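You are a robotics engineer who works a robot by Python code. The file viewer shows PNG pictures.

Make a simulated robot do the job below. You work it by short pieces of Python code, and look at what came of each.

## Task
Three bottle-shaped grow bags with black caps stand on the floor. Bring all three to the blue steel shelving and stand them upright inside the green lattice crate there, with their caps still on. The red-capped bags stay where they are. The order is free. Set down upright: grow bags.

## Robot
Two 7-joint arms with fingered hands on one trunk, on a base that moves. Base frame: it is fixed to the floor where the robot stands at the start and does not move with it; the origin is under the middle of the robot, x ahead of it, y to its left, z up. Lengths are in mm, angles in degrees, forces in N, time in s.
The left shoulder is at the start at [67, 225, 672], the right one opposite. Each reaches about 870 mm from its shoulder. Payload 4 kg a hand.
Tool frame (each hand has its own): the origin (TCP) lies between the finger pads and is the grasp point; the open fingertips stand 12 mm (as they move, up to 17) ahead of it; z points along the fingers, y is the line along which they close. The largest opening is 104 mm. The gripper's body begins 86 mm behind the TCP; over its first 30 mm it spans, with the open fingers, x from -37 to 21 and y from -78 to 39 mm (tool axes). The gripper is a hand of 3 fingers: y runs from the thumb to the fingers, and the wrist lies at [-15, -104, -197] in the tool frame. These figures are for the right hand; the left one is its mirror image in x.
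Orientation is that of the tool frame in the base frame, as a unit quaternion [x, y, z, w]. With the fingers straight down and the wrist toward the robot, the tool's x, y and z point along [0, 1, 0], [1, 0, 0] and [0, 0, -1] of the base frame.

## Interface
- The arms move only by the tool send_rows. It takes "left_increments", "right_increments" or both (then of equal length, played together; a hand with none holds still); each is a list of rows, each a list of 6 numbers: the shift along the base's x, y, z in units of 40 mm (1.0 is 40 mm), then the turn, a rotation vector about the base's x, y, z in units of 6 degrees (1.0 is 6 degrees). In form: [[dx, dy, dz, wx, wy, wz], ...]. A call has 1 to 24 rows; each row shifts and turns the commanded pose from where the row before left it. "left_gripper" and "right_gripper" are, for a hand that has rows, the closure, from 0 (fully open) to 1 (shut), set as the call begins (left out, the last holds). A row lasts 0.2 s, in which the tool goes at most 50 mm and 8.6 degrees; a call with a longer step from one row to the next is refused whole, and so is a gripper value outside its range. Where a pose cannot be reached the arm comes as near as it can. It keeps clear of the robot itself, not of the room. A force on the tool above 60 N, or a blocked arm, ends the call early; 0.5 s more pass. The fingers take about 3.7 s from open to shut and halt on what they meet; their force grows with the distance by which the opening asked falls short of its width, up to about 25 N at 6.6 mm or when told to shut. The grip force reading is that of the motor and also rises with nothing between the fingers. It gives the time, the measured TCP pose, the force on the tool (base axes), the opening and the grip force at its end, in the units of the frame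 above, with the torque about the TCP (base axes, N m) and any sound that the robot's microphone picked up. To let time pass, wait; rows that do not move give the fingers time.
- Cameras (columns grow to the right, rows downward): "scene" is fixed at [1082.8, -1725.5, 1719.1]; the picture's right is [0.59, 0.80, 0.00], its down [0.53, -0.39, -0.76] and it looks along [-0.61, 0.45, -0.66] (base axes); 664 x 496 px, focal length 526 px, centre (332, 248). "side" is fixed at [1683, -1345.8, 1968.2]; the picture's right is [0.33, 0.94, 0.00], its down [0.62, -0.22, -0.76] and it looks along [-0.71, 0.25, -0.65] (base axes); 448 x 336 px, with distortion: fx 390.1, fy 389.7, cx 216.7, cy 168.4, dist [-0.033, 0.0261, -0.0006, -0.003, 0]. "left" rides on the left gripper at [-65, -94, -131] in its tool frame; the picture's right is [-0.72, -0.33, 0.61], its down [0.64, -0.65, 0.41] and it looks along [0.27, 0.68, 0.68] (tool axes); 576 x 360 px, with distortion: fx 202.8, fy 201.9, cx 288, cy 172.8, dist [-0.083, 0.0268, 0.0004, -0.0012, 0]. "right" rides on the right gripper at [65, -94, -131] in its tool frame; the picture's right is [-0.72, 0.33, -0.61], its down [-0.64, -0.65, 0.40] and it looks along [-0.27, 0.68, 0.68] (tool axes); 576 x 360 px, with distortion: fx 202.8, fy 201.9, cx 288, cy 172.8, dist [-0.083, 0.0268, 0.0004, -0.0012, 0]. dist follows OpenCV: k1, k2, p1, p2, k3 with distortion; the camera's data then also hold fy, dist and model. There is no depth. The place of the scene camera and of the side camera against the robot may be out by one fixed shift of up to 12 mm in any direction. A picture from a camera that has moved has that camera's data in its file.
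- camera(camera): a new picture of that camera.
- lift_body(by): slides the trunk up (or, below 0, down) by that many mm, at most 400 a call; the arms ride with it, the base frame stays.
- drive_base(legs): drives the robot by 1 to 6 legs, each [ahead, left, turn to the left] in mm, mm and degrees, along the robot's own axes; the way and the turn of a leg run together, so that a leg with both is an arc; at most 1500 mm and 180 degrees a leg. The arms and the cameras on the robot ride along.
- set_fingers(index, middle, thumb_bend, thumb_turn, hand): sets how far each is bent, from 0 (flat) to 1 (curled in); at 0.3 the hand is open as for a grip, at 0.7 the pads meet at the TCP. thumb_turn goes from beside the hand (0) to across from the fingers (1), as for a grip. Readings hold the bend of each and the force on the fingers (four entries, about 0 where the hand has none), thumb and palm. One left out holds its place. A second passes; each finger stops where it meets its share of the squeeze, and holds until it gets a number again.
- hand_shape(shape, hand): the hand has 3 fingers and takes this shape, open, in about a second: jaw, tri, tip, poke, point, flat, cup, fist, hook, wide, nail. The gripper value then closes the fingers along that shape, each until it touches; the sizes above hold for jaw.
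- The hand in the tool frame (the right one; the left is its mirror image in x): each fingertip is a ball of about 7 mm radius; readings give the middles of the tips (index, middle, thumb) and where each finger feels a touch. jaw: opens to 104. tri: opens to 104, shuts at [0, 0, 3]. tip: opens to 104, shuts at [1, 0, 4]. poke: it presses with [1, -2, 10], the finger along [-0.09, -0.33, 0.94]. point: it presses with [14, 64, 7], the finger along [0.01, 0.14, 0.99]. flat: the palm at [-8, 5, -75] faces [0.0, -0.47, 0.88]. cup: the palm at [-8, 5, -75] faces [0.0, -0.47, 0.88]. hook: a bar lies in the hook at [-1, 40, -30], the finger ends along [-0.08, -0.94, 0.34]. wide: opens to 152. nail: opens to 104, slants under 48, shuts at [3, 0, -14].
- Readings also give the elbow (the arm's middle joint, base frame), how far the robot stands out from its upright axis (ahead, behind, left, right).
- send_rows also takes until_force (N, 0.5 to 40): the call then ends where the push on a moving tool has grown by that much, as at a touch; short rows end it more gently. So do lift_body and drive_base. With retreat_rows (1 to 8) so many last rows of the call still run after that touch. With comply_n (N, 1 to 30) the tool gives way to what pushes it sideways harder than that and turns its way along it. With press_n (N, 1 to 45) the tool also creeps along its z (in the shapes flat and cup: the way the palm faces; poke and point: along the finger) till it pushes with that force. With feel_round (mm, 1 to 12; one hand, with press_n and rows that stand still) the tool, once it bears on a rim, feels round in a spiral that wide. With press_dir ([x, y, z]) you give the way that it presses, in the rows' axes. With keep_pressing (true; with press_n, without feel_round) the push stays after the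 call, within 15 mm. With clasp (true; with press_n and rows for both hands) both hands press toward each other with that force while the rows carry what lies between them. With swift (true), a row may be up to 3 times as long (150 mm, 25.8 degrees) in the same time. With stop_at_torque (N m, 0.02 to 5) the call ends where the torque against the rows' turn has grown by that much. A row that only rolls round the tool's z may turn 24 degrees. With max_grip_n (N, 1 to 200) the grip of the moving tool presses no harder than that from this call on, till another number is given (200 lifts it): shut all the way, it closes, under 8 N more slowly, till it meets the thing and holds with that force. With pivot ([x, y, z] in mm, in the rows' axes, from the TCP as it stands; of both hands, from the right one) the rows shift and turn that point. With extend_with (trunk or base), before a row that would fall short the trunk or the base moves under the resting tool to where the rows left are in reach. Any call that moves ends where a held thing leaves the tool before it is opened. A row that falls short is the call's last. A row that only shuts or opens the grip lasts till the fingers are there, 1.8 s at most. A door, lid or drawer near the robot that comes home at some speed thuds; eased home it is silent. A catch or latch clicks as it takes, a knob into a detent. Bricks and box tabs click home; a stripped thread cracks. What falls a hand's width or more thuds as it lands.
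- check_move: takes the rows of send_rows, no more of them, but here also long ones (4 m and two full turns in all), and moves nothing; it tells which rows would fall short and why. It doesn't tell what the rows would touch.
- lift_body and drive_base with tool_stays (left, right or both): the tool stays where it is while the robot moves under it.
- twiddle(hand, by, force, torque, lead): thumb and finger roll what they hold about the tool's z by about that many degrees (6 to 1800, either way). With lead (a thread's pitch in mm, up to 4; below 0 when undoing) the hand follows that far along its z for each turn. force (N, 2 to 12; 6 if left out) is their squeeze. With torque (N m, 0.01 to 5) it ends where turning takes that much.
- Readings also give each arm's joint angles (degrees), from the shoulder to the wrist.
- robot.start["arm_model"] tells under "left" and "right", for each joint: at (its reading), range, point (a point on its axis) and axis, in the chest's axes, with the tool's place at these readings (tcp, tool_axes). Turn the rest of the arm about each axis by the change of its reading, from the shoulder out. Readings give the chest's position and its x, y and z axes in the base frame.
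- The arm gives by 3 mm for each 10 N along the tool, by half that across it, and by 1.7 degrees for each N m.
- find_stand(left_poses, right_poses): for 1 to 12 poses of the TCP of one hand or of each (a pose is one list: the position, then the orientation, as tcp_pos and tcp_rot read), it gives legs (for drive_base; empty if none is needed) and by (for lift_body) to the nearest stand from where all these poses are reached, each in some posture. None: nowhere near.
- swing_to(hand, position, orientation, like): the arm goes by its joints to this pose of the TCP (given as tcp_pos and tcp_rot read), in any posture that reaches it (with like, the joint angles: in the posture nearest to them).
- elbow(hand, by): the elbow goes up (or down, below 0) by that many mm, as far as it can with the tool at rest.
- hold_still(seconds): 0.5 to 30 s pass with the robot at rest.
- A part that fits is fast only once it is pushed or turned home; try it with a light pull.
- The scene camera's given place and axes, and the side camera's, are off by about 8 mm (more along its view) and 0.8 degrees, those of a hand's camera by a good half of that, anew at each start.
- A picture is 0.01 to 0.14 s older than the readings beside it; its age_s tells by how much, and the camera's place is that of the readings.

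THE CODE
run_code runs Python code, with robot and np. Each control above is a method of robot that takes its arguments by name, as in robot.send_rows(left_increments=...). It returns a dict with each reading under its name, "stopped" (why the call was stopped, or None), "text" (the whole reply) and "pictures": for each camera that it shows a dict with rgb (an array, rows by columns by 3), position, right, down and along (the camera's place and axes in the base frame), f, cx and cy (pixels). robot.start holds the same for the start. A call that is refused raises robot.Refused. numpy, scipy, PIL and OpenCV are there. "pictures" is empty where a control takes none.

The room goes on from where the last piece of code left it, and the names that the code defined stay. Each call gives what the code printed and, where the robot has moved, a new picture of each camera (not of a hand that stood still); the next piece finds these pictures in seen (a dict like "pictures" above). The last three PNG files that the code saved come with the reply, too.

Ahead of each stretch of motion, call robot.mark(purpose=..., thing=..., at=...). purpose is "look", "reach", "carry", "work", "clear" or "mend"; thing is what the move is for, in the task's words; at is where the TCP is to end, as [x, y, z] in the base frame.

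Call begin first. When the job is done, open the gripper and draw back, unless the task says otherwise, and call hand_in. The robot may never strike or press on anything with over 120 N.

Request:
begin()

```text
The code runs in /workdir/runs/start0.
t: 0.0
left_tcp_pos: [430.9, 92.2, 252.9]
left_tcp_rot: [0.707, 0.707, 0.0, -0.001]
left_wrist_force: [-0.2, 0.0, 0.5]
left_ft_torque: [0.02, -0.03, -0.01]
left_grip_width: 103.6
left_grip_force: 0.0
left_shape: jaw
left_bend: [0.3, 0.3, 0.3, 0.97]
left_finger forces: [0.0, 0.0, 0.0, 0.0, 0.0, 0.1]
left_fingertips: [[-5.5, 57.9, 2.6], [10.6, 58.8, 3.5], [0.7, -59.0, 2.0]]
left_joint angles: [-7.2, 6.2, -27.8, 122.6, -13.7, -80.1, 25.2]
left_elbow: [55.0, 248.1, 351.3]
right_tcp_pos: [393.4, -334.2, 294.2]
right_tcp_rot: [0.706, 0.708, 0.0, -0.001]
right_wrist_force: [-0.1, -0.2, 0.4]
right_ft_torque: [-0.03, 0.02, 0.05]
right_grip_width: 103.7
right_grip_force: 0.1
right_shape: jaw
right_bend: [0.3, 0.3, 0.3, 0.97]
right_finger forces: [0.0, 0.0, 0.0, 0.0, 0.1, 0.0]
right_fingertips: [[6.1, 58.6, 2.9], [-11.6, 59.1, 3.6], [0.3, -58.9, 2.4]]
right_joint angles: [-17.2, 74.5, -15.2, 132.5, 27.3, -51.9, 54.1]
right_elbow: [36.5, -531.6, 576.1]
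trunk travel left (down, up): [-87.0, 853.0]
robot x, y, heading: [3.6, -2.0, 0.1]
stands out: [508.0, 342.0, 313.0, 610.0]
chest position: [1.6, -1.6, 669.5]
chest axes: [[1.0, 0.0, -0.0011], [0.0, 1.0, 0.0014], [0.0011, -0.0014, 1.0]]
at 0 s; pictures: scene, right, left, side
```

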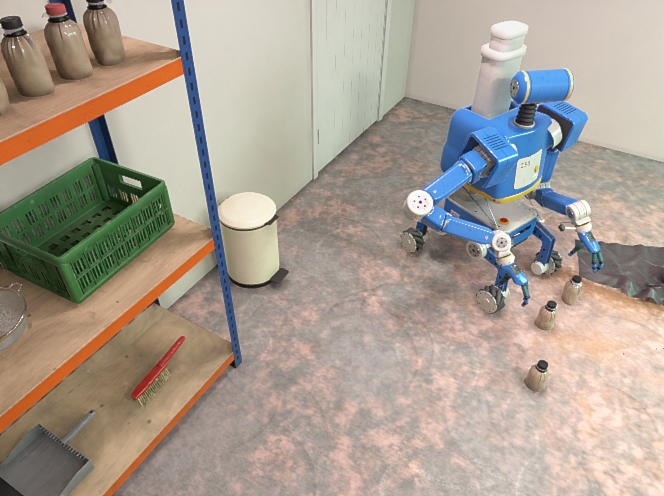

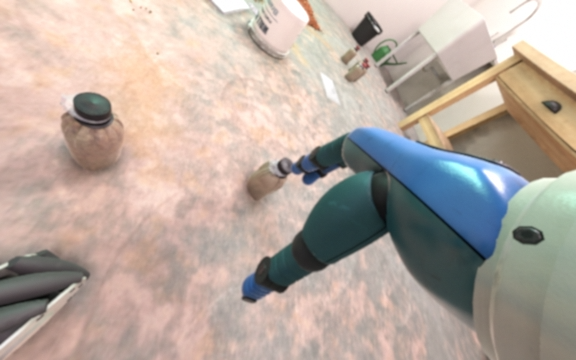

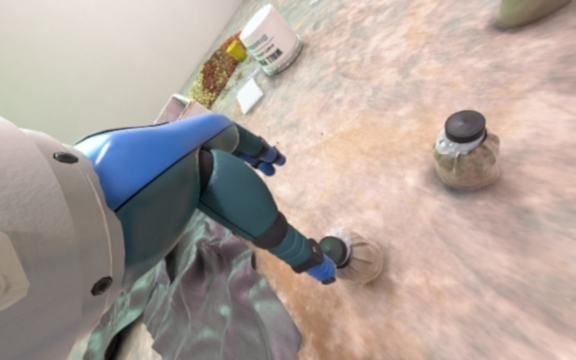

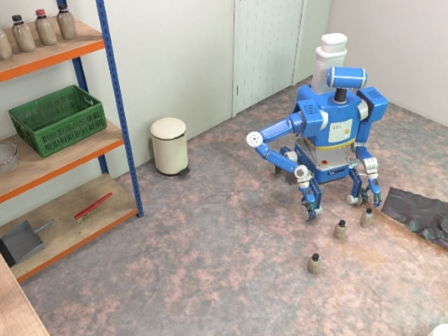

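```python
from PIL import Image
import cv2, json
S=robot.start
print(S.keys())
for k,p in S['pictures'].items():
    print(k,{a:(b if a!='rgb' else b.shape) for a,b in p.items()})
print(S['arm_model'])
def crop(p,box,sc,name):
    im=Image.fromarray(p['rgb']).crop(box)
    im=im.resize((im.width*sc,im.height*sc),Image.BICUBIC)
    im.save(name)
P0=S['pictures']
crop(P0['scene'],(490,250,610,410),7,'a.png')
crop(P0['scene'],(0,130,260,330),4,'b.png')
crop(P0['side'],(290,190,390,290),9,'c.png')
```

```text
dict_keys(['stopped', 'text', 't', 'left_tcp_pos', 'left_tcp_rot', 'left_wrist_force', 'left_ft_torque', 'left_grip_width', 'left_grip_force', 'left_shape', 'left_bend', 'left_finger forces', 'left_fingertips', 'left_joint angles', 'left_elbow', 'right_tcp_pos', 'right_tcp_rot', 'right_wrist_force', 'right_ft_torque', 'right_grip_width', 'right_grip_force', 'right_shape', 'right_bend', 'right_finger forces', 'right_fingertips', 'right_joint angles', 'right_elbow', 'trunk travel left (down, up)', 'robot x, y, heading', 'stands out', 'chest position', 'chest axes', 'pictures', 'arm_model'])
scene {'position': array([ 1082.8, -1725.5,  1719.1]), 'right': array([0.5934, 0.8049, 0.    ]), 'down': array([ 0.5278, -0.3891, -0.755 ]), 'along': array([-0.6077,  0.448 , -0.6557]), 'f': 526.4, 'cx': 332.0, 'cy': 248.0, 'age_s': 0.041, 'rgb': (496, 664, 3)}
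right {'position': array([ 300.3, -269.2,  427.5]), 'right': array([ 0.3289, -0.7186,  0.6126]), 'down': array([-0.6526, -0.6419, -0.4026]), 'along': array([ 0.6826, -0.2673, -0.6802]), 'f': 202.8, 'cx': 288.0, 'cy': 172.8, 'fy': 201.9, 'dist': array([-0.083 ,  0.0268,  0.0004, -0.0012,  0.    ]), 'model': 'radial', 'age_s': 0.051, 'rgb': (360, 576, 3)}
left {'position': array([338. ,  25.4, 384.3]), 'right': array([-0.3275, -0.7188, -0.6133]), 'down': array([-0.6536,  0.641 , -0.4023]), 'along': array([ 0.6823,  0.2691, -0.6798]), 'f': 202.8, 'cx': 288.0, 'cy': 172.8, 'fy': 201.9, 'dist': array([-0.083 ,  0.0268,  0.0004, -0.0012,  0.    ]), 'model': 'radial', 'age_s': 0.05, 'rgb': (360, 576, 3)}
side {'position': array([ 1683. , -1345.8,  1968.2]), 'right': array([0.3331, 0.9429, 0.    ]), 'down': array([ 0.6175, -0.2181, -0.7557]), 'along': array([-0.7125,  0.2517, -0.6549]), 'f': 390.1, 'cx': 216.7, 'cy': 168.4, 'fy': 389.7, 'dist': array([-0.033 ,  0.0261, -0.0006, -0.003 ,  0.    ]), 'model': 'radial', 'age_s': 0.049, 'rgb': (336, 448, 3)}
{'left': {'at': [-7.22, 6.18, -27.81, 122.57, -13.68, -80.08, 25.23], 'range': [[-66.0, 170.0], [-23.0, 147.0], [-147.0, 147.0], [2.0, 144.0], [-164.0, 164.0], [-115.0, 115.0], [-172.0, 172.0]], 'point': [[69.2, 155.9, 0.7], [66.6, 225.9, 0.8], [54.9, 235.9, -94.0], [54.2, 246.2, -319.7], [148.9, 199.0, -306.2], [326.2, 107.8, -219.1], [359.4, 107.7, -263.0]], 'axis': [[0.0003, -0.9558, -0.2942], [0.9922, 0.037, -0.1189], [0.1222, -0.104, 0.987], [-0.4416, -0.8963, -0.0398], [-0.8149, 0.4192, -0.4003], [-0.3402, -0.9051, -0.2552], [-0.6027, 0.0015, 0.798]], 'slides': [False, False, False, False, False, False, False], 'tcp': [430.9, 92.3, -416.2], 'tool_axes': [[0.0, 1.0, -0.0019], [1.0, 0.0, 0.0011], [0.0011, -0.0019, -1.0]]}, 'right':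 {'at': [-17.17, 74.53, -15.23, 132.47, 27.32, -51.87, 54.09], 'range': [[-66.0, 170.0], [-23.0, 147.0], [-147.0, 147.0], [2.0, 144.0], [-164.0, 164.0], [-115.0, 115.0], [-172.0, 172.0]], 'point': [[69.2, -154.1, 1.2], [63.1, -223.8, 2.1], [47.9, -315.7, -21.2], [38.0, -530.4, -90.9], [127.6, -486.5, -128.8], [288.5, -347.8, -175.8], [321.6, -347.9, -219.7]], 'axis': [[-0.0003, -0.9549, 0.2969], [-0.9558, 0.0876, 0.2808], [-0.159, -0.957, -0.2425], [0.4898, -0.2898, 0.8223], [0.7396, 0.6374, -0.2159], [0.647, -0.5851, 0.4889], [0.6025, -0.0007, -0.7981]], 'slides': [False, False, False, False, False, False, False], 'tcp': [393.1, -333.0, -373.0], 'tool_axes': [[-0.001, 1.0, -0.0017], [1.0, 0.001, 0.0008], [0.0008, -0.0017, -1.0]]}}
at 0 s; pictures: a.png, b.png, c.png
```

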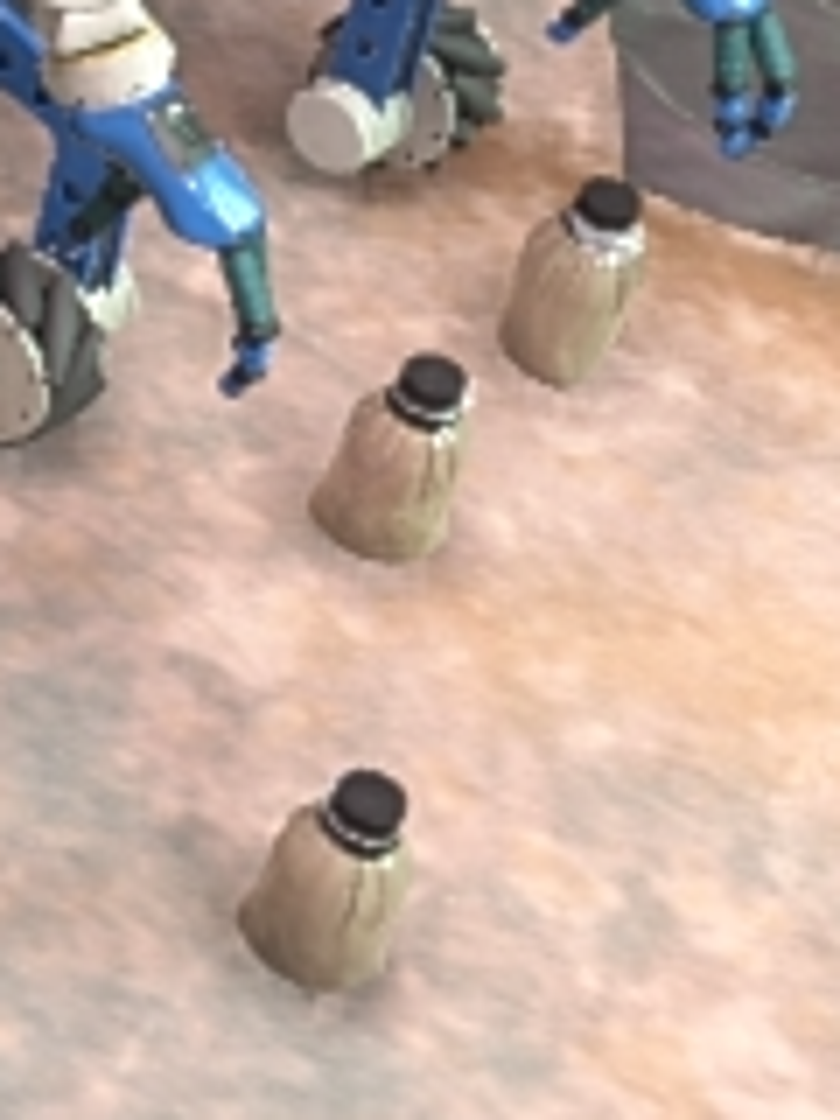

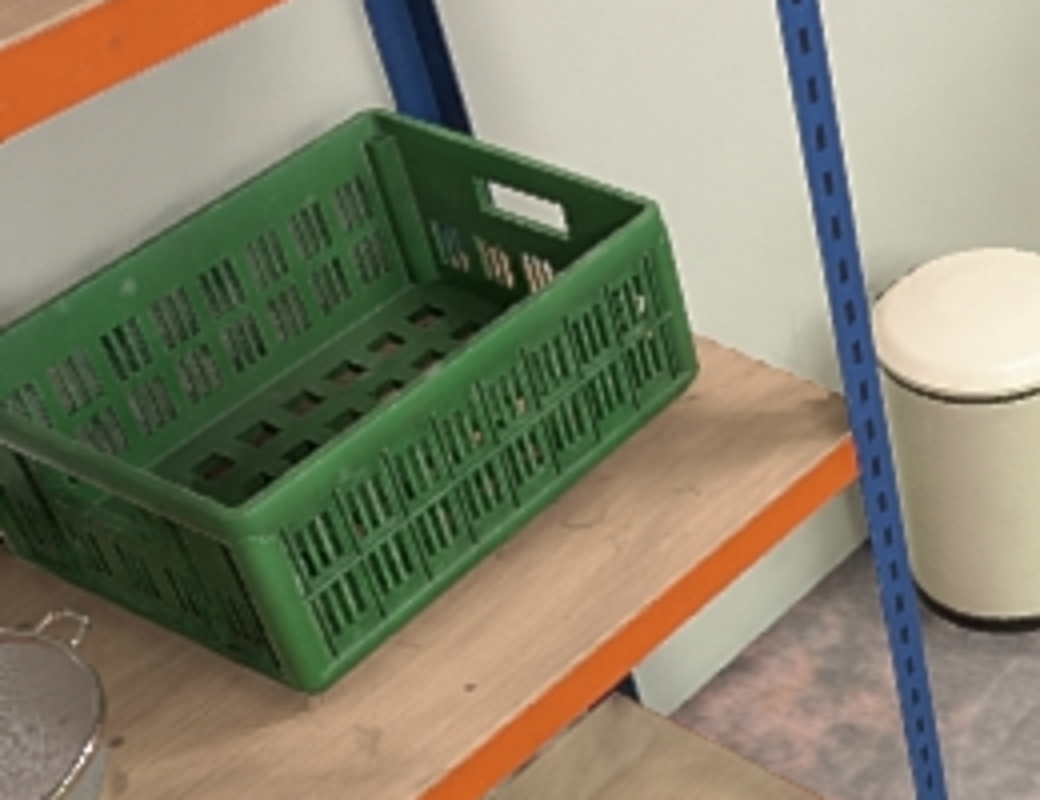

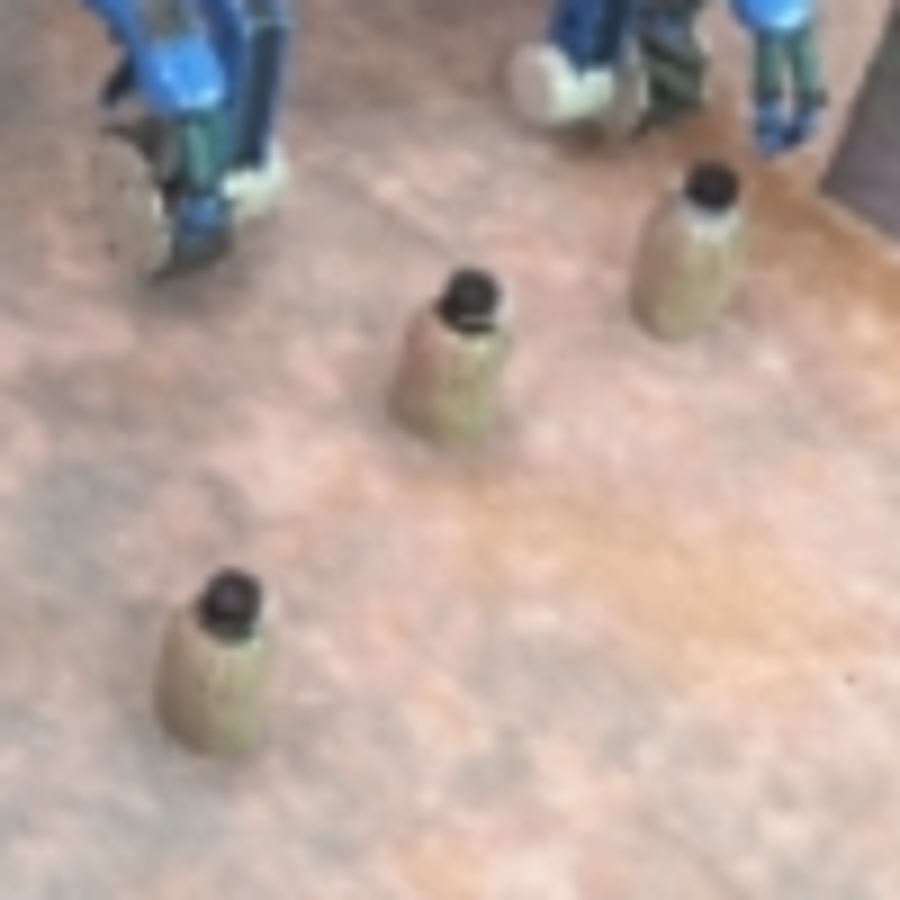

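```python
def K(p):
    return np.array([[p['f'],0,p['cx']],[0,p.get('fy',p['f']),p['cy']],[0,0,1.]]), np.array(p.get('dist',np.zeros(5)),float)
def ray(p,uv):
    k,d=K(p)
    x=cv2.undistortPointsIter(np.array([[uv]],float),k,d,None,None,(3,100,1e-9))[0,0]
    v=x[0]*np.array(p['right'])+x[1]*np.array(p['down'])+np.array(p['along'])
    return np.array(p['position'],float),v/np.linalg.norm(v)
def proj(p,X):
    k,d=K(p)
    R=np.array([p['right'],p['down'],p['along']])
    Xc=(np.atleast_2d(X)-p['position'])@R.T
    return cv2.projectPoints(Xc.astype(float),np.zeros(3),np.zeros(3),k,d)[0][:,0]
def tri(*obs):
    A=np.zeros((3,3));b=np.zeros(3);rs=[]
    for p,uv in obs:
        o,v=ray(p,uv);M=np.eye(3)-np.outer(v,v);A+=M;b+=M@o;rs.append((o,M))
    X=np.linalg.solve(A,b)
    return X.round(1),[round(float(np.linalg.norm(M@(X-o))),1) for o,M in rs]
def onz(p,uv,z):
    o,v=ray(p,uv);return (o+v*(z-o[2])/v[2]).round(1)
sc,sd,L,Rr=P0['scene'],P0['side'],P0['left'],P0['right']
a=lambda x,y:(490+x/7-.5,250+y/7-.5)
c=lambda x,y:(290+x/9-.5,190+y/9-.5)
print('A',tri((sc,a(608,197)),(sd,c(712,182))), tri((sc,a(608,197)),(sd,c(712,182)),(L,(332,249))))
print('B',tri((sc,a(433,374)),(sd,c(470,290))), tri((L,(465,124)),(Rr,(92,104))))
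print('C',tri((sc,a(368,793)),(sd,c(232,592))), tri((sc,a(368,793)),(sd,c(232,592)),(Rr,(286,165))))
crop(L,(280,90,530,300),4,'a.png')
crop(Rr,(40,70,320,220),4,'b.png')
crop(sd,(0,0,180,290),4,'c.png')
```

```text
A (array([347.2, 207.4,  44.7]), [11.9, 11.9]) (array([412.1, 107.3, 151.1]), [29.0, 20.7, 11.8])
B (array([381.4, -28.3,  52.9]), [10.4, 10.4]) (array([450. , -93.8, 138.9]), [4.7, 4.7])
C (array([ 556.5, -327. ,   55.1]), [9.8, 9.8]) (array([ 594.8, -375.5,  133.5]), [23.2, 13.4, 11.4])
at 0 s; pictures: a.png, b.png, c.png
```

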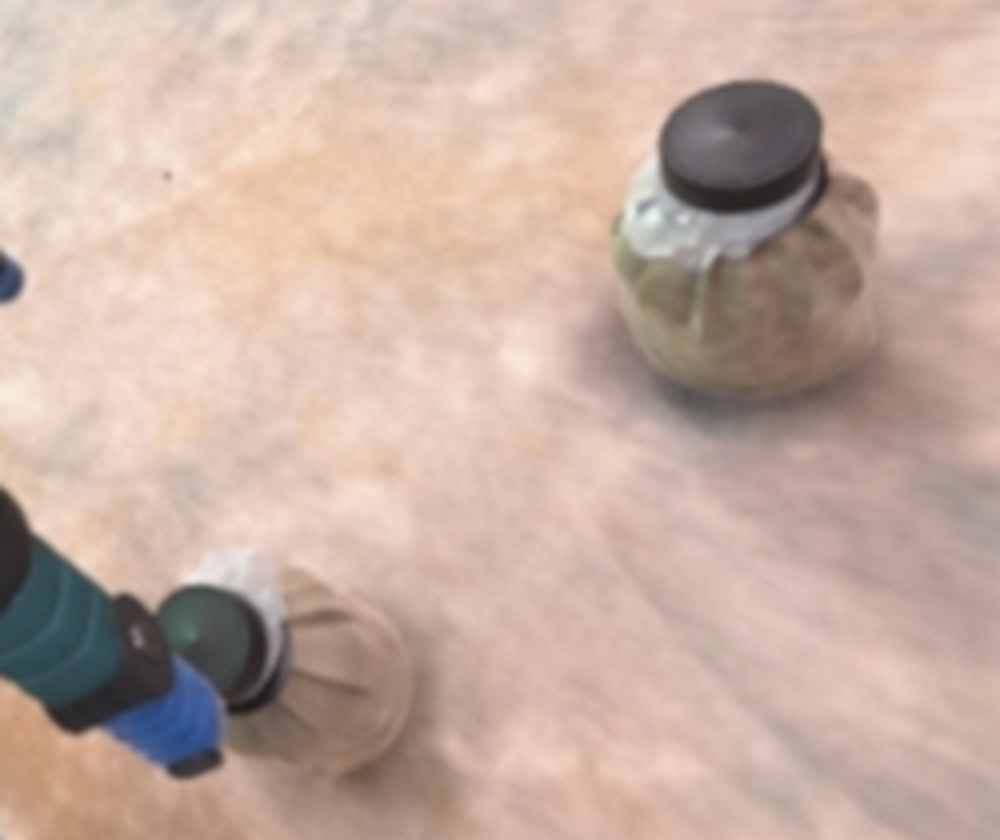

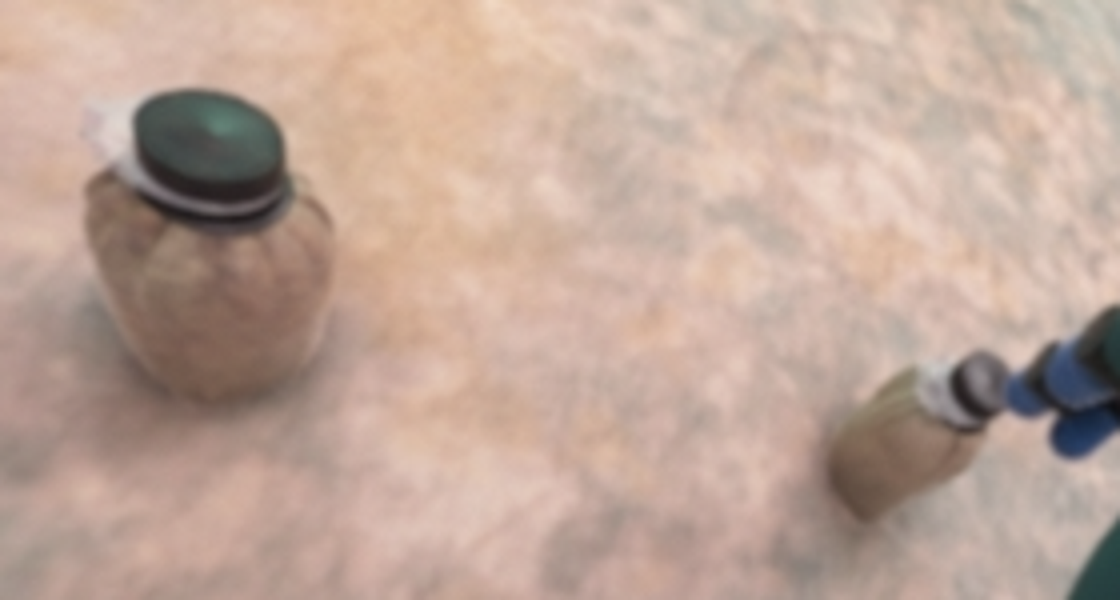

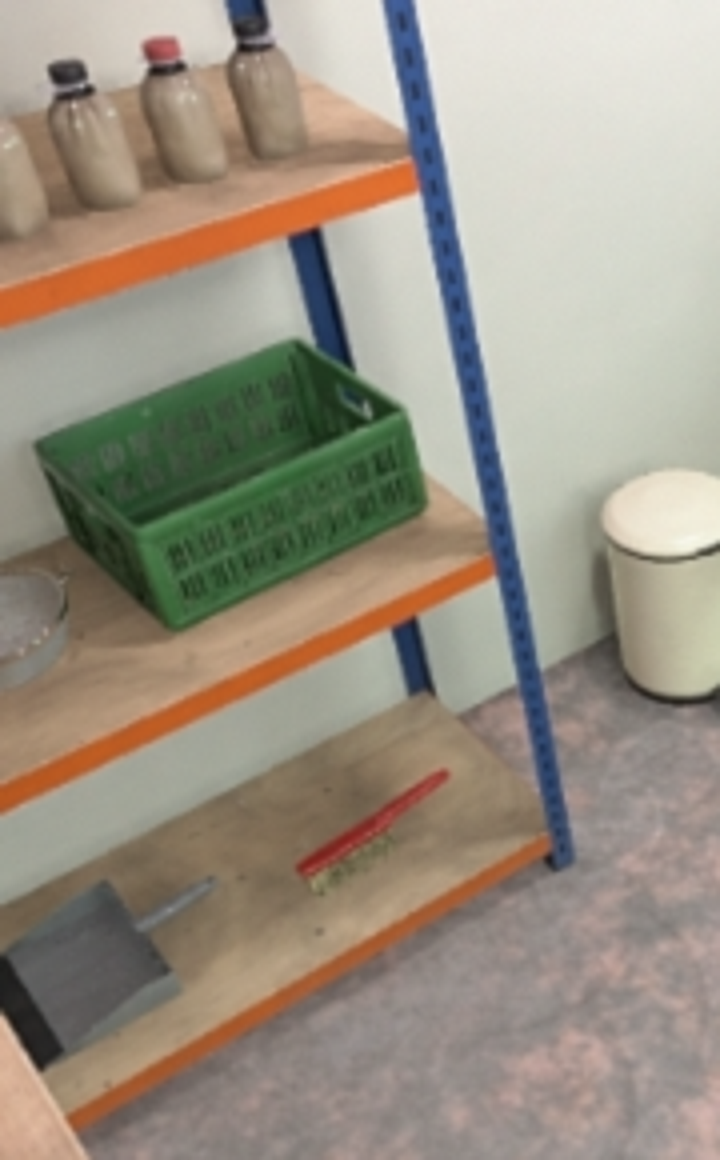

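```python
def avgcam(name,n=6):
    ps=[robot.camera(camera=name)['pictures'][name] for _ in range(n)]
    p=dict(ps[-1]); p['rgb']=np.mean([q['rgb'].astype(float) for q in ps],0).round().astype(np.uint8)
    return p
Q0={k:avgcam(k) for k in ['scene','side','left','right']}
def ortho(p,x0,x1,y0,y1,res,z=0):
    xs=np.arange(x0,x1,res);ys=np.arange(y0,y1,res)
    X,Y=np.meshgrid(xs,ys[::-1])
    Pw=np.stack([X.ravel(),Y.ravel(),np.full(X.size,z)],1).astype(float)
    uv=proj(p,Pw)
    d=Pw-p['position']; cs=(d@p['along'])/np.linalg.norm(d,axis=1)
    uv[cs<0.45]=-100
    uv=uv.reshape(*X.shape,2).astype(np.float32)
    return cv2.remap(p['rgb'],uv[...,0],uv[...,1],cv2.INTER_CUBIC)
ims=[ortho(Q0[k],-1200,1500,-2200,1000,5) for k in Q0]
Image.fromarray(np.vstack([np.hstack(ims[:2]),np.hstack(ims[2:])])).save('a.png')
crop(Q0['scene'],(390,170,630,330),5,'b.png')
crop(Q0['side'],(240,120,400,240),7,'c.png')
```

```text
at 0 s; pictures: a.png, b.png, c.png
```

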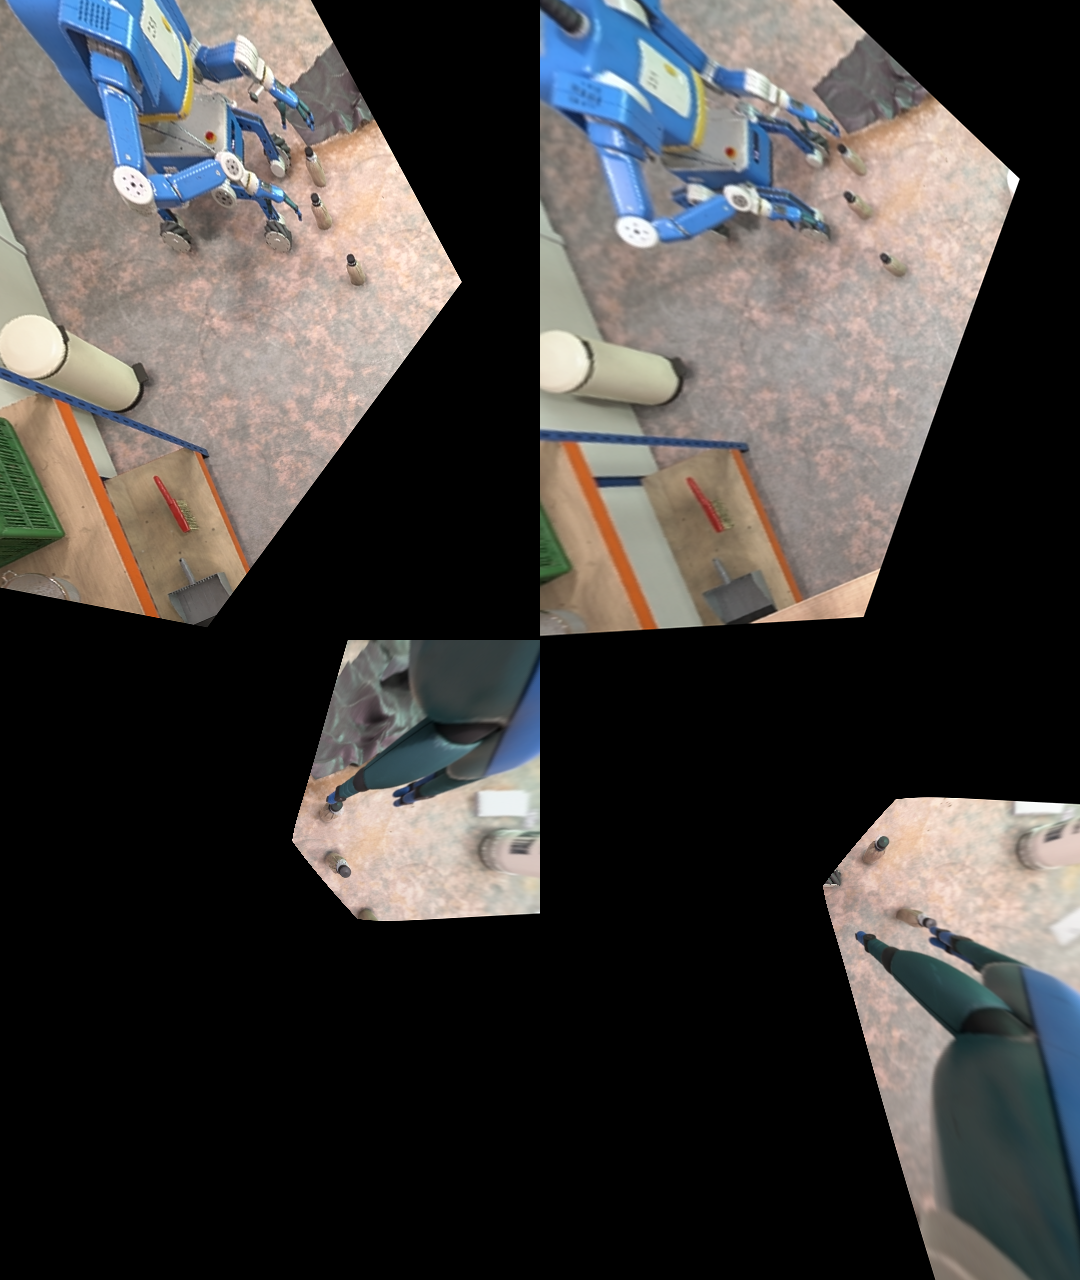

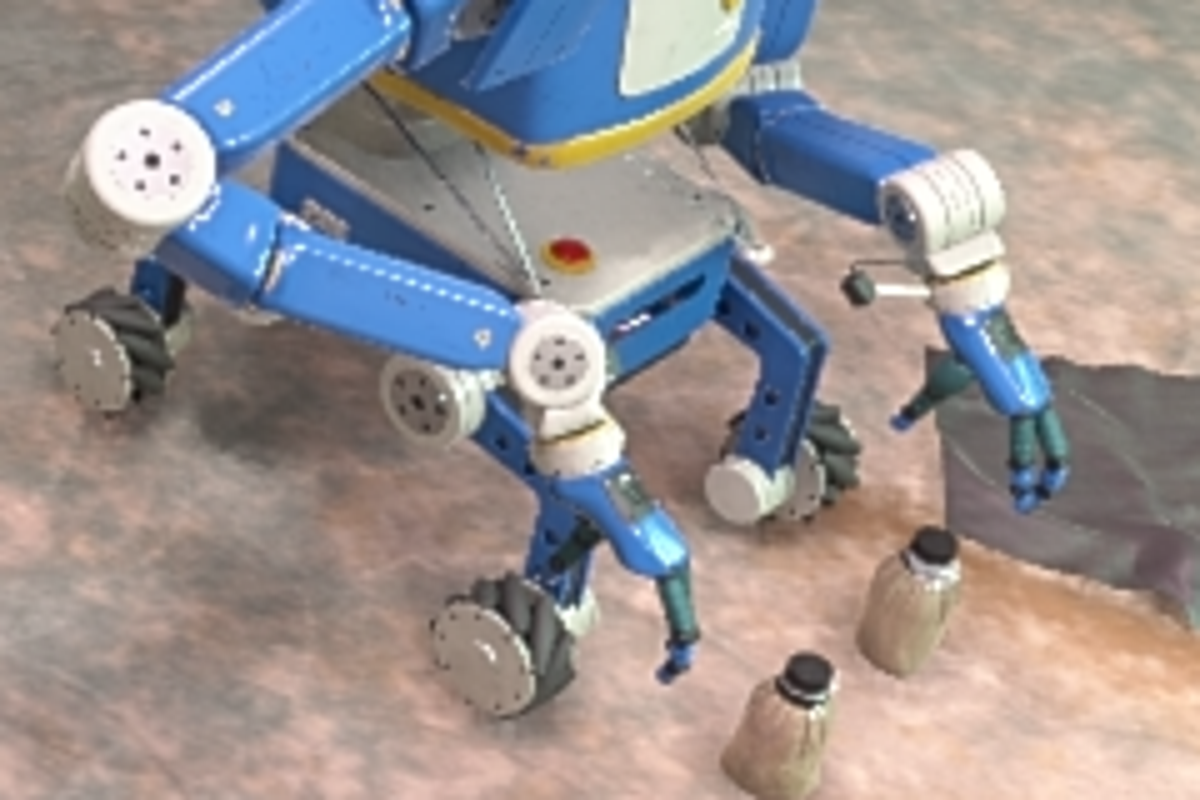

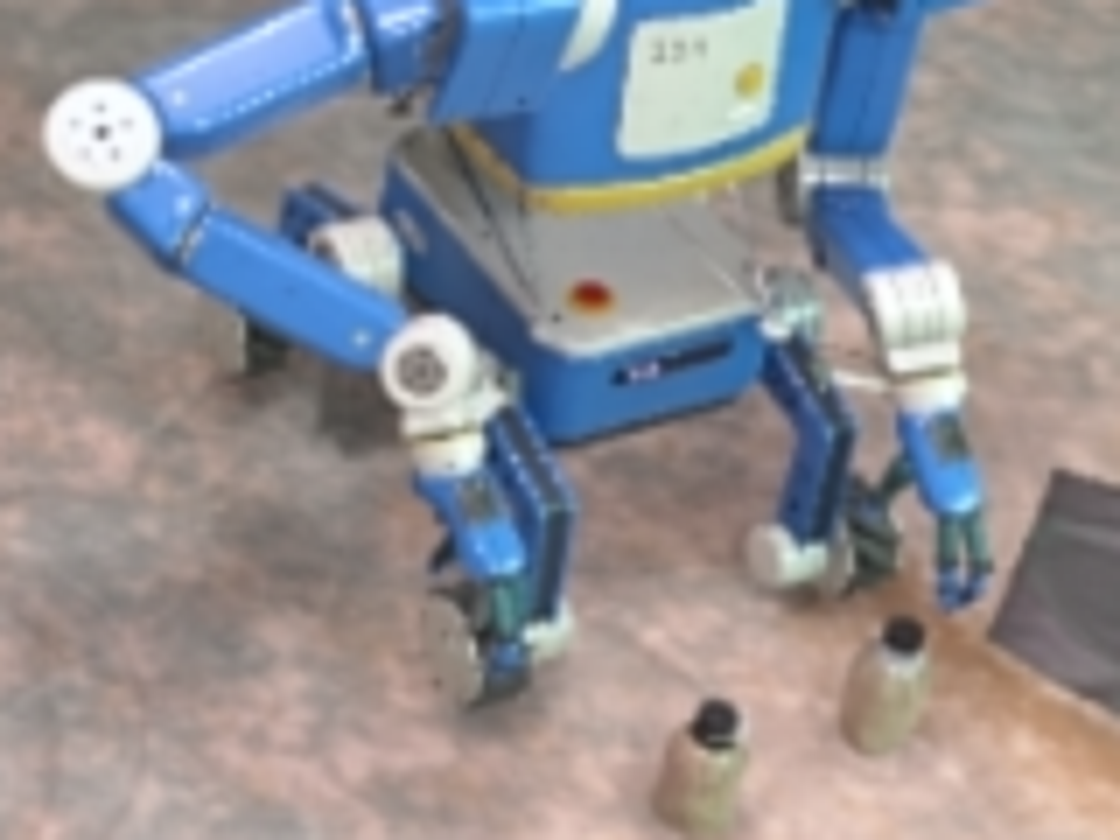

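```python
from scipy.optimize import least_squares
from scipy.spatial.transform import Rotation as Rot
def feat(im):
    im=im.astype(np.float32)
    g=im[...,0]*1.0-0.3*im[...,1]
    return cv2.GaussianBlur(g,(0,0),1.5)-cv2.GaussianBlur(g,(0,0),8)
def match(p,q,box,res=4,w=18,s=14,step=20,thr=0.7):
    x0,x1,y0,y1=box
    A=ortho(p,*box,res);B=ortho(q,*box,res)
    ys=np.arange(y0,y1,res)[::-1]
    fa,fb=feat(A),feat(B);out=[]
    for i in range(w+s,A.shape[0]-w-s,step):
        for j in range(w+s,A.shape[1]-w-s,step):
            if A[i-w:i+w+1,j-w:j+w+1].sum(2).min()<200: continue
            r=cv2.matchTemplate(fb[i-w-s:i+w+s+1,j-w-s:j+w+s+1],fa[i-w:i+w+1,j-w:j+w+1],cv2.TM_CCOEFF_NORMED)
            _,m,_,(u,v)=cv2.minMaxLoc(r)
            if m<thr or u in(0,2*s) or v in (0,2*s): continue
            if B[i+v-s-w:i+v-s+w+1,j+u-s-w:j+u-s+w+1].sum(2).min()<200: continue
            du=0.5*(r[v,u-1]-r[v,u+1])/(r[v,u-1]-2*m+r[v,u+1]);dv=0.5*(r[v-1,u]-r[v+1,u])/(r[v-1,u]-2*m+r[v+1,u])
            X=np.array([x0+j*res,ys[i],0.]);Y=X+[(u+du-s)*res,-(v+dv-s)*res,0]
            out.append((X,Y,proj(p,X)[0],proj(q,Y)[0],m))
    return out
M={}
M['scene','side']=match(Q0['scene'],Q0['side'],(-1500,1200,-2000,1800),step=30)
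for pr in [('scene','left'),('scene','right'),('side','left'),('side','right'),('left','right')]:
    M[pr]=match(Q0[pr[0]],Q0[pr[1]],(100,1400,-900,500),step=14,w=14)
for k,v in M.items():
    print(k,len(v))
    for m in v[::max(1,len(v)//10)]: print('  ',m[0][:2],(m[1]-m[0])[:2].round(1),round(m[4],2))
```

```text
('scene', 'side') 126
   [-412.  708.] [-7.5 40.2] 0.83
   [-1012.  -252.] [-11.1  50.9] 0.96
   [-412. -372.] [-6.3 46.8] 0.96
   [-892. -492.] [-5.5 44.4] 0.96
   [ 548. -492.] [ 5.  43.4] 0.97
   [ 308. -612.] [ 1.8 41. ] 0.98
   [ 308. -732.] [ 1.7 39.2] 0.99
   [ 548. -852.] [ 4.5 35.8] 1.0
   [  -52. -1092.] [ 0.8 34.7] 0.99
   [   68. -1332.] [ 2.2 31.5] 0.99
   [ -652. -1692.] [-20.4  43.6] 0.74
('scene', 'left') 40
   [436. 384.] [6.  8.1] 0.79
   [548.  48.] [39.2 31.5] 0.88
   [492.  -8.] [37.5 30.7] 0.88
   [716.  -8.] [34.9 29.8] 0.93
   [660. -64.] [33.6 29.7] 0.95
   [ 660. -120.] [33.3 29.2] 0.99
   [ 604. -176.] [34.5 27.6] 0.91
   [ 828. -176.] [32.5 28.6] 0.98
   [ 828. -232.] [31.6 28. ] 0.97
   [ 772. -288.] [31.9 27.4] 0.95
('scene', 'right') 54
   [604.  48.] [22.7 34.6] 0.76
   [660. -64.] [22.1 33.9] 0.94
   [ 716. -120.] [22.  32.7] 0.98
   [ 492. -176.] [16.  31.4] 0.83
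   [ 772. -176.] [21.6 32.6] 0.98
   [ 660. -232.] [21.2 32.5] 0.97
   [ 380. -288.] [22.5 30.5] 0.97
   [ 828. -288.] [20.2 31.8] 0.94
   [ 772. -344.] [19. 35.] 0.71
   [ 380. -400.] [22.5 29.3] 0.96
   [ 940. -400.] [19.4 31.4] 0.98
('side', 'left') 69
   [436. 384.] [ 38.9 -35. ] 0.73
   [604. 104.] [ 29.4 -26.4] 0.91
   [1052.  104.] [ 21.1 -28.6] 0.8
   [772.  48.] [ 25.4 -25.9] 0.95
   [436.  -8.] [ 26.8 -34.2] 0.75
   [828.  -8.] [ 24.6 -23.7] 0.99
   [604. -64.] [ 29.7 -23.9] 0.9
   [940. -64.] [ 21.7 -22.6] 0.98
   [ 828. -120.] [ 23.7 -22.1] 0.97
   [ 716. -176.] [ 24.9 -20.4] 0.99
   [ 660. -232.] [ 25.2 -20.1] 0.99
   [ 660. -288.] [ 23.7 -16.2] 0.76
('side', 'right') 82
   [660. 104.] [ 15.3 -24. ] 0.87
   [660.  48.] [ 15.8 -21. ] 0.97
   [660.  -8.] [ 15.7 -19.9] 0.97
   [604. -64.] [ 18.5 -18.6] 0.86
   [ 380. -120.] [ 19.5 -22.5] 0.83
   [ 828. -120.] [ 11.5 -17.8] 0.97
   [ 604. -176.] [ 16.7 -16.8] 0.98
   [ 380. -232.] [ 19.7 -17.8] 0.95
   [ 940. -232.] [  9.2 -15.9] 0.97
   [ 884. -288.] [ 10.7 -15.1] 0.99
   [ 604. -400.] [-4.6 -1.7] 0.82
('left', 'right') 97
   [660. 160.] [ 53.5 -31.5] 0.91
   [772.  48.] [-12.3   4.2] 0.98
   [1276.   48.] [-25.4   3.5] 0.86
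   [1052.   -8.] [-13.2   4.1] 0.99
   [884. -64.] [-11.9   4.3] 1.0
   [ 716. -120.] [-11.2   3.9] 1.0
   [1220. -120.] [-10.6   3.1] 0.95
   [1052. -176.] [-11.5   4.2] 0.99
   [ 828. -232.] [-10.9   4.2] 0.99
   [ 604. -288.] [-9.2  4. ] 0.87
   [1108. -288.] [-10.4   6.6] 0.9
at 0 s; pictures: none, as the robot has not moved
```

```python
def corr(p,x):
    q=dict(p);R=Rot.from_rotvec(np.radians(x[3:6])).as_matrix()
    B=np.array([p['right'],p['down'],p['along']]).T
    U,_,Vt=np.linalg.svd(B);B=U@Vt
    B2=B@R
    q['right'],q['down'],q['along']=B2.T
    q['position']=np.array(p['position'])+B@x[:3]
    return q
names=['scene','side','left','right']
def tipw(r,h,i): return np.array(r[h+'_tcp_pos'])+Rot.from_quat(r[h+'_tcp_rot']).apply(r[h+'_fingertips'][i])
b5=lambda x,y:(390+x/5-.5,170+y/5-.5)
c7=lambda x,y:(240+x/7-.5,120+y/7-.5)
b4=lambda x,y:(x/4-.5,130+y/4-.5)
c4=lambda x,y:(x/4-.5,y/4-.5)
l4=lambda x,y:(280+x/4-.5,90+y/4-.5)
r4=lambda x,y:(40+x/4-.5,70+y/4-.5)
known=[('scene',tipw(S,'left',2),b5(900,424)),('scene',tipw(S,'left',0),b5(1025,503)),('scene',tipw(S,'right',1),b5(667,676)),
       ('side',tipw(S,'left',0),c7(948,604)),('side',tipw(S,'left',1),c7(966,599))]
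pts={'A':[('scene',a(608,197)),('side',c(712,182)),('left',l4(202,640))],
 'B':[('scene',a(433,374)),('side',c(470,290)),('left',l4(741,136)),('right',r4(210,134))],
 'C':[('scene',a(368,793)),('side',c(232,592)),('right',r4(986,381))],
 'elb':[('scene',b5(152,160)),('side',c7(101,132))],
 'wr':[('scene',b5(558,363)),('side',c7(420,369))],
 'btn':[('scene',b5(569,250)),('side',c7(591,294))],
 'cr_backR':[('scene',b4(372,112)),('side',c4(296,341))],
 'cr_frontR':[('scene',b4(655,203)),('side',c4(404,407))],
 'cr_frontL':[('scene',b4(243,525)),('side',c4(139,534))],
 'cr_frontLb':[('scene',b4(315,692)),('side',c4(175,630))],
 'cr_frontRb':[('scene',b4(697,372)),('side',c4(428,507))],
 'sh2':[('scene',b4(851,432)),('side',c4(490,552))],
}
def fproj(p,X):
    return proj(p,X)
def rays(p,uv):
    k,d=K(p)
    x=cv2.undistortPointsIter(np.array(uv,float).reshape(-1,1,2),k,d,None,None,(3,100,1e-9))[:,0]
    return np.c_[x,np.ones(len(x))]@np.array([p['right'],p['down'],p['along']])
def onz_n(p,uv,z=0):
    v=rays(p,uv);o=p['position'];return o+v*((z-o[2])/v[:,2])[:,None]
MM={k:[m for m in v if m[4]>0.9] for k,v in M.items()}
def res(x):
    C={n:corr(Q0[n],x[6*i:6*i+6]) for i,n in enumerate(names)}
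    r=[]
    for i,n in enumerate(names):
        s=(10,0.6) if i<2 else (3,0.3)
        r+=list(x[6*i:6*i+3]/s[0])+list(x[6*i+3:6*i+6]/s[1])
    for (n1,n2),v in MM.items():
        d=onz_n(C[n1],[m[2] for m in v])-onz_n(C[n2],[m[3] for m in v])
        r+=list(d[:,:2].ravel()/2.5)
    for n,X,uv in known: r+=list((proj(C[n],X)[0]-uv)/0.7)
    for k,ob in pts.items():
        A=np.zeros((3,3));b=np.zeros(3)
        for n,uv in ob:
            o,v=ray(C[n],uv);Mx=(np.eye(3)-np.outer(v,v))*(1 if n in('scene','side') else 9);A+=Mx;b+=Mx@o
        X=np.linalg.solve(A,b)
        for n,uv in ob: r+=list((proj(C[n],X)[0]-uv)/0.6)
    return np.array(r)
sol=least_squares(res,np.zeros(24),loss='soft_l1')
print(sol.x.reshape(4,6).round(2),sol.cost,len(sol.fun))
CX={n:sol.x[6*i:6*i+6] for i,n in enumerate(names)}
C0={n:corr(Q0[n],CX[n]) for n in names}
for k,ob in pts.items(): print(k,tri(*[(C0[n],uv) for n,uv in ob]))
for n,X,uv in known: print(n,proj(C0[n],X)[0]-uv)
def overlay(p,Xs,box,sc,name):
    im=np.array(Image.fromarray(p['rgb']).crop(box).resize(((box[2]-box[0])*sc,(box[3]-box[1])*sc),Image.BICUBIC))
    for u in proj(p,np.array(Xs,float)):
        if np.all(np.abs(u)<5000): cv2.circle(im,(int((u[0]+.5-box[0])*sc),int((u[1]+.5-box[1])*sc)),2,(255,0,0),-1)
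    Image.fromarray(im).save(name)
overlay(C0['left'],[tipw(S,'left',i) for i in range(3)],(230,90,530,300),4,'a.png')
overlay(C0['right'],[tipw(S,'right',i) for i in range(3)],(40,70,340,320),4,'b.png')
crop(Q0['scene'],(0,0,200,170),6,'c.png')
```

```text
[[ 3.19 -1.89 -0.49 -0.12  0.82 -0.17]
 [-1.53  7.43  6.85 -0.3   0.01  0.26]
 [ 0.77  7.62 -3.52  0.22 -0.06 -0.13]
 [ 1.12 -0.7   1.1   0.02  0.26  0.19]] 146.38990694833885 806
A (array([424. , 121.8, 135.7]), [0.7, 0.7, 0.2])
B (array([450.7, -94.1, 135.6]), [0.9, 2.2, 0.3, 1.3])
C (array([ 613.3, -375.7,  133. ]), [1.0, 1.5, 1.2])
elb (array([  62.5, -547.3,  615.7]), [0.6, 0.6])
wr (array([ 314.2, -374.4,  513.1]), [0.2, 0.2])
btn (array([116.4, -62.4, 345.6]), [0.6, 0.6])
cr_backR (array([ -514.4, -1454.3,   833.1]), [2.2, 2.2])
cr_frontR (array([ -255.9, -1328.9,   841. ]), [0.0, 0.0])
cr_frontL (array([  -91.3, -1674.4,   826.4]), [0.3, 0.3])
cr_frontLb (array([  -96. , -1675.7,   670.1]), [0.4, 0.4])
cr_frontRb (array([ -259.2, -1326.8,   675.7]), [2.1, 2.1])
sh2 (array([ -125.8, -1260.8,   671.9]), [1.7, 1.7])
scene [ 0.72666495 -0.19195877]
scene [-0.32452316  0.12133267]
scene [-0.51440753 -0.29743838]
side [ 0.18401706 -0.20496983]
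side [-0.12179063  0.04456732]
at 0 s; pictures: a.png, b.png, c.png
```

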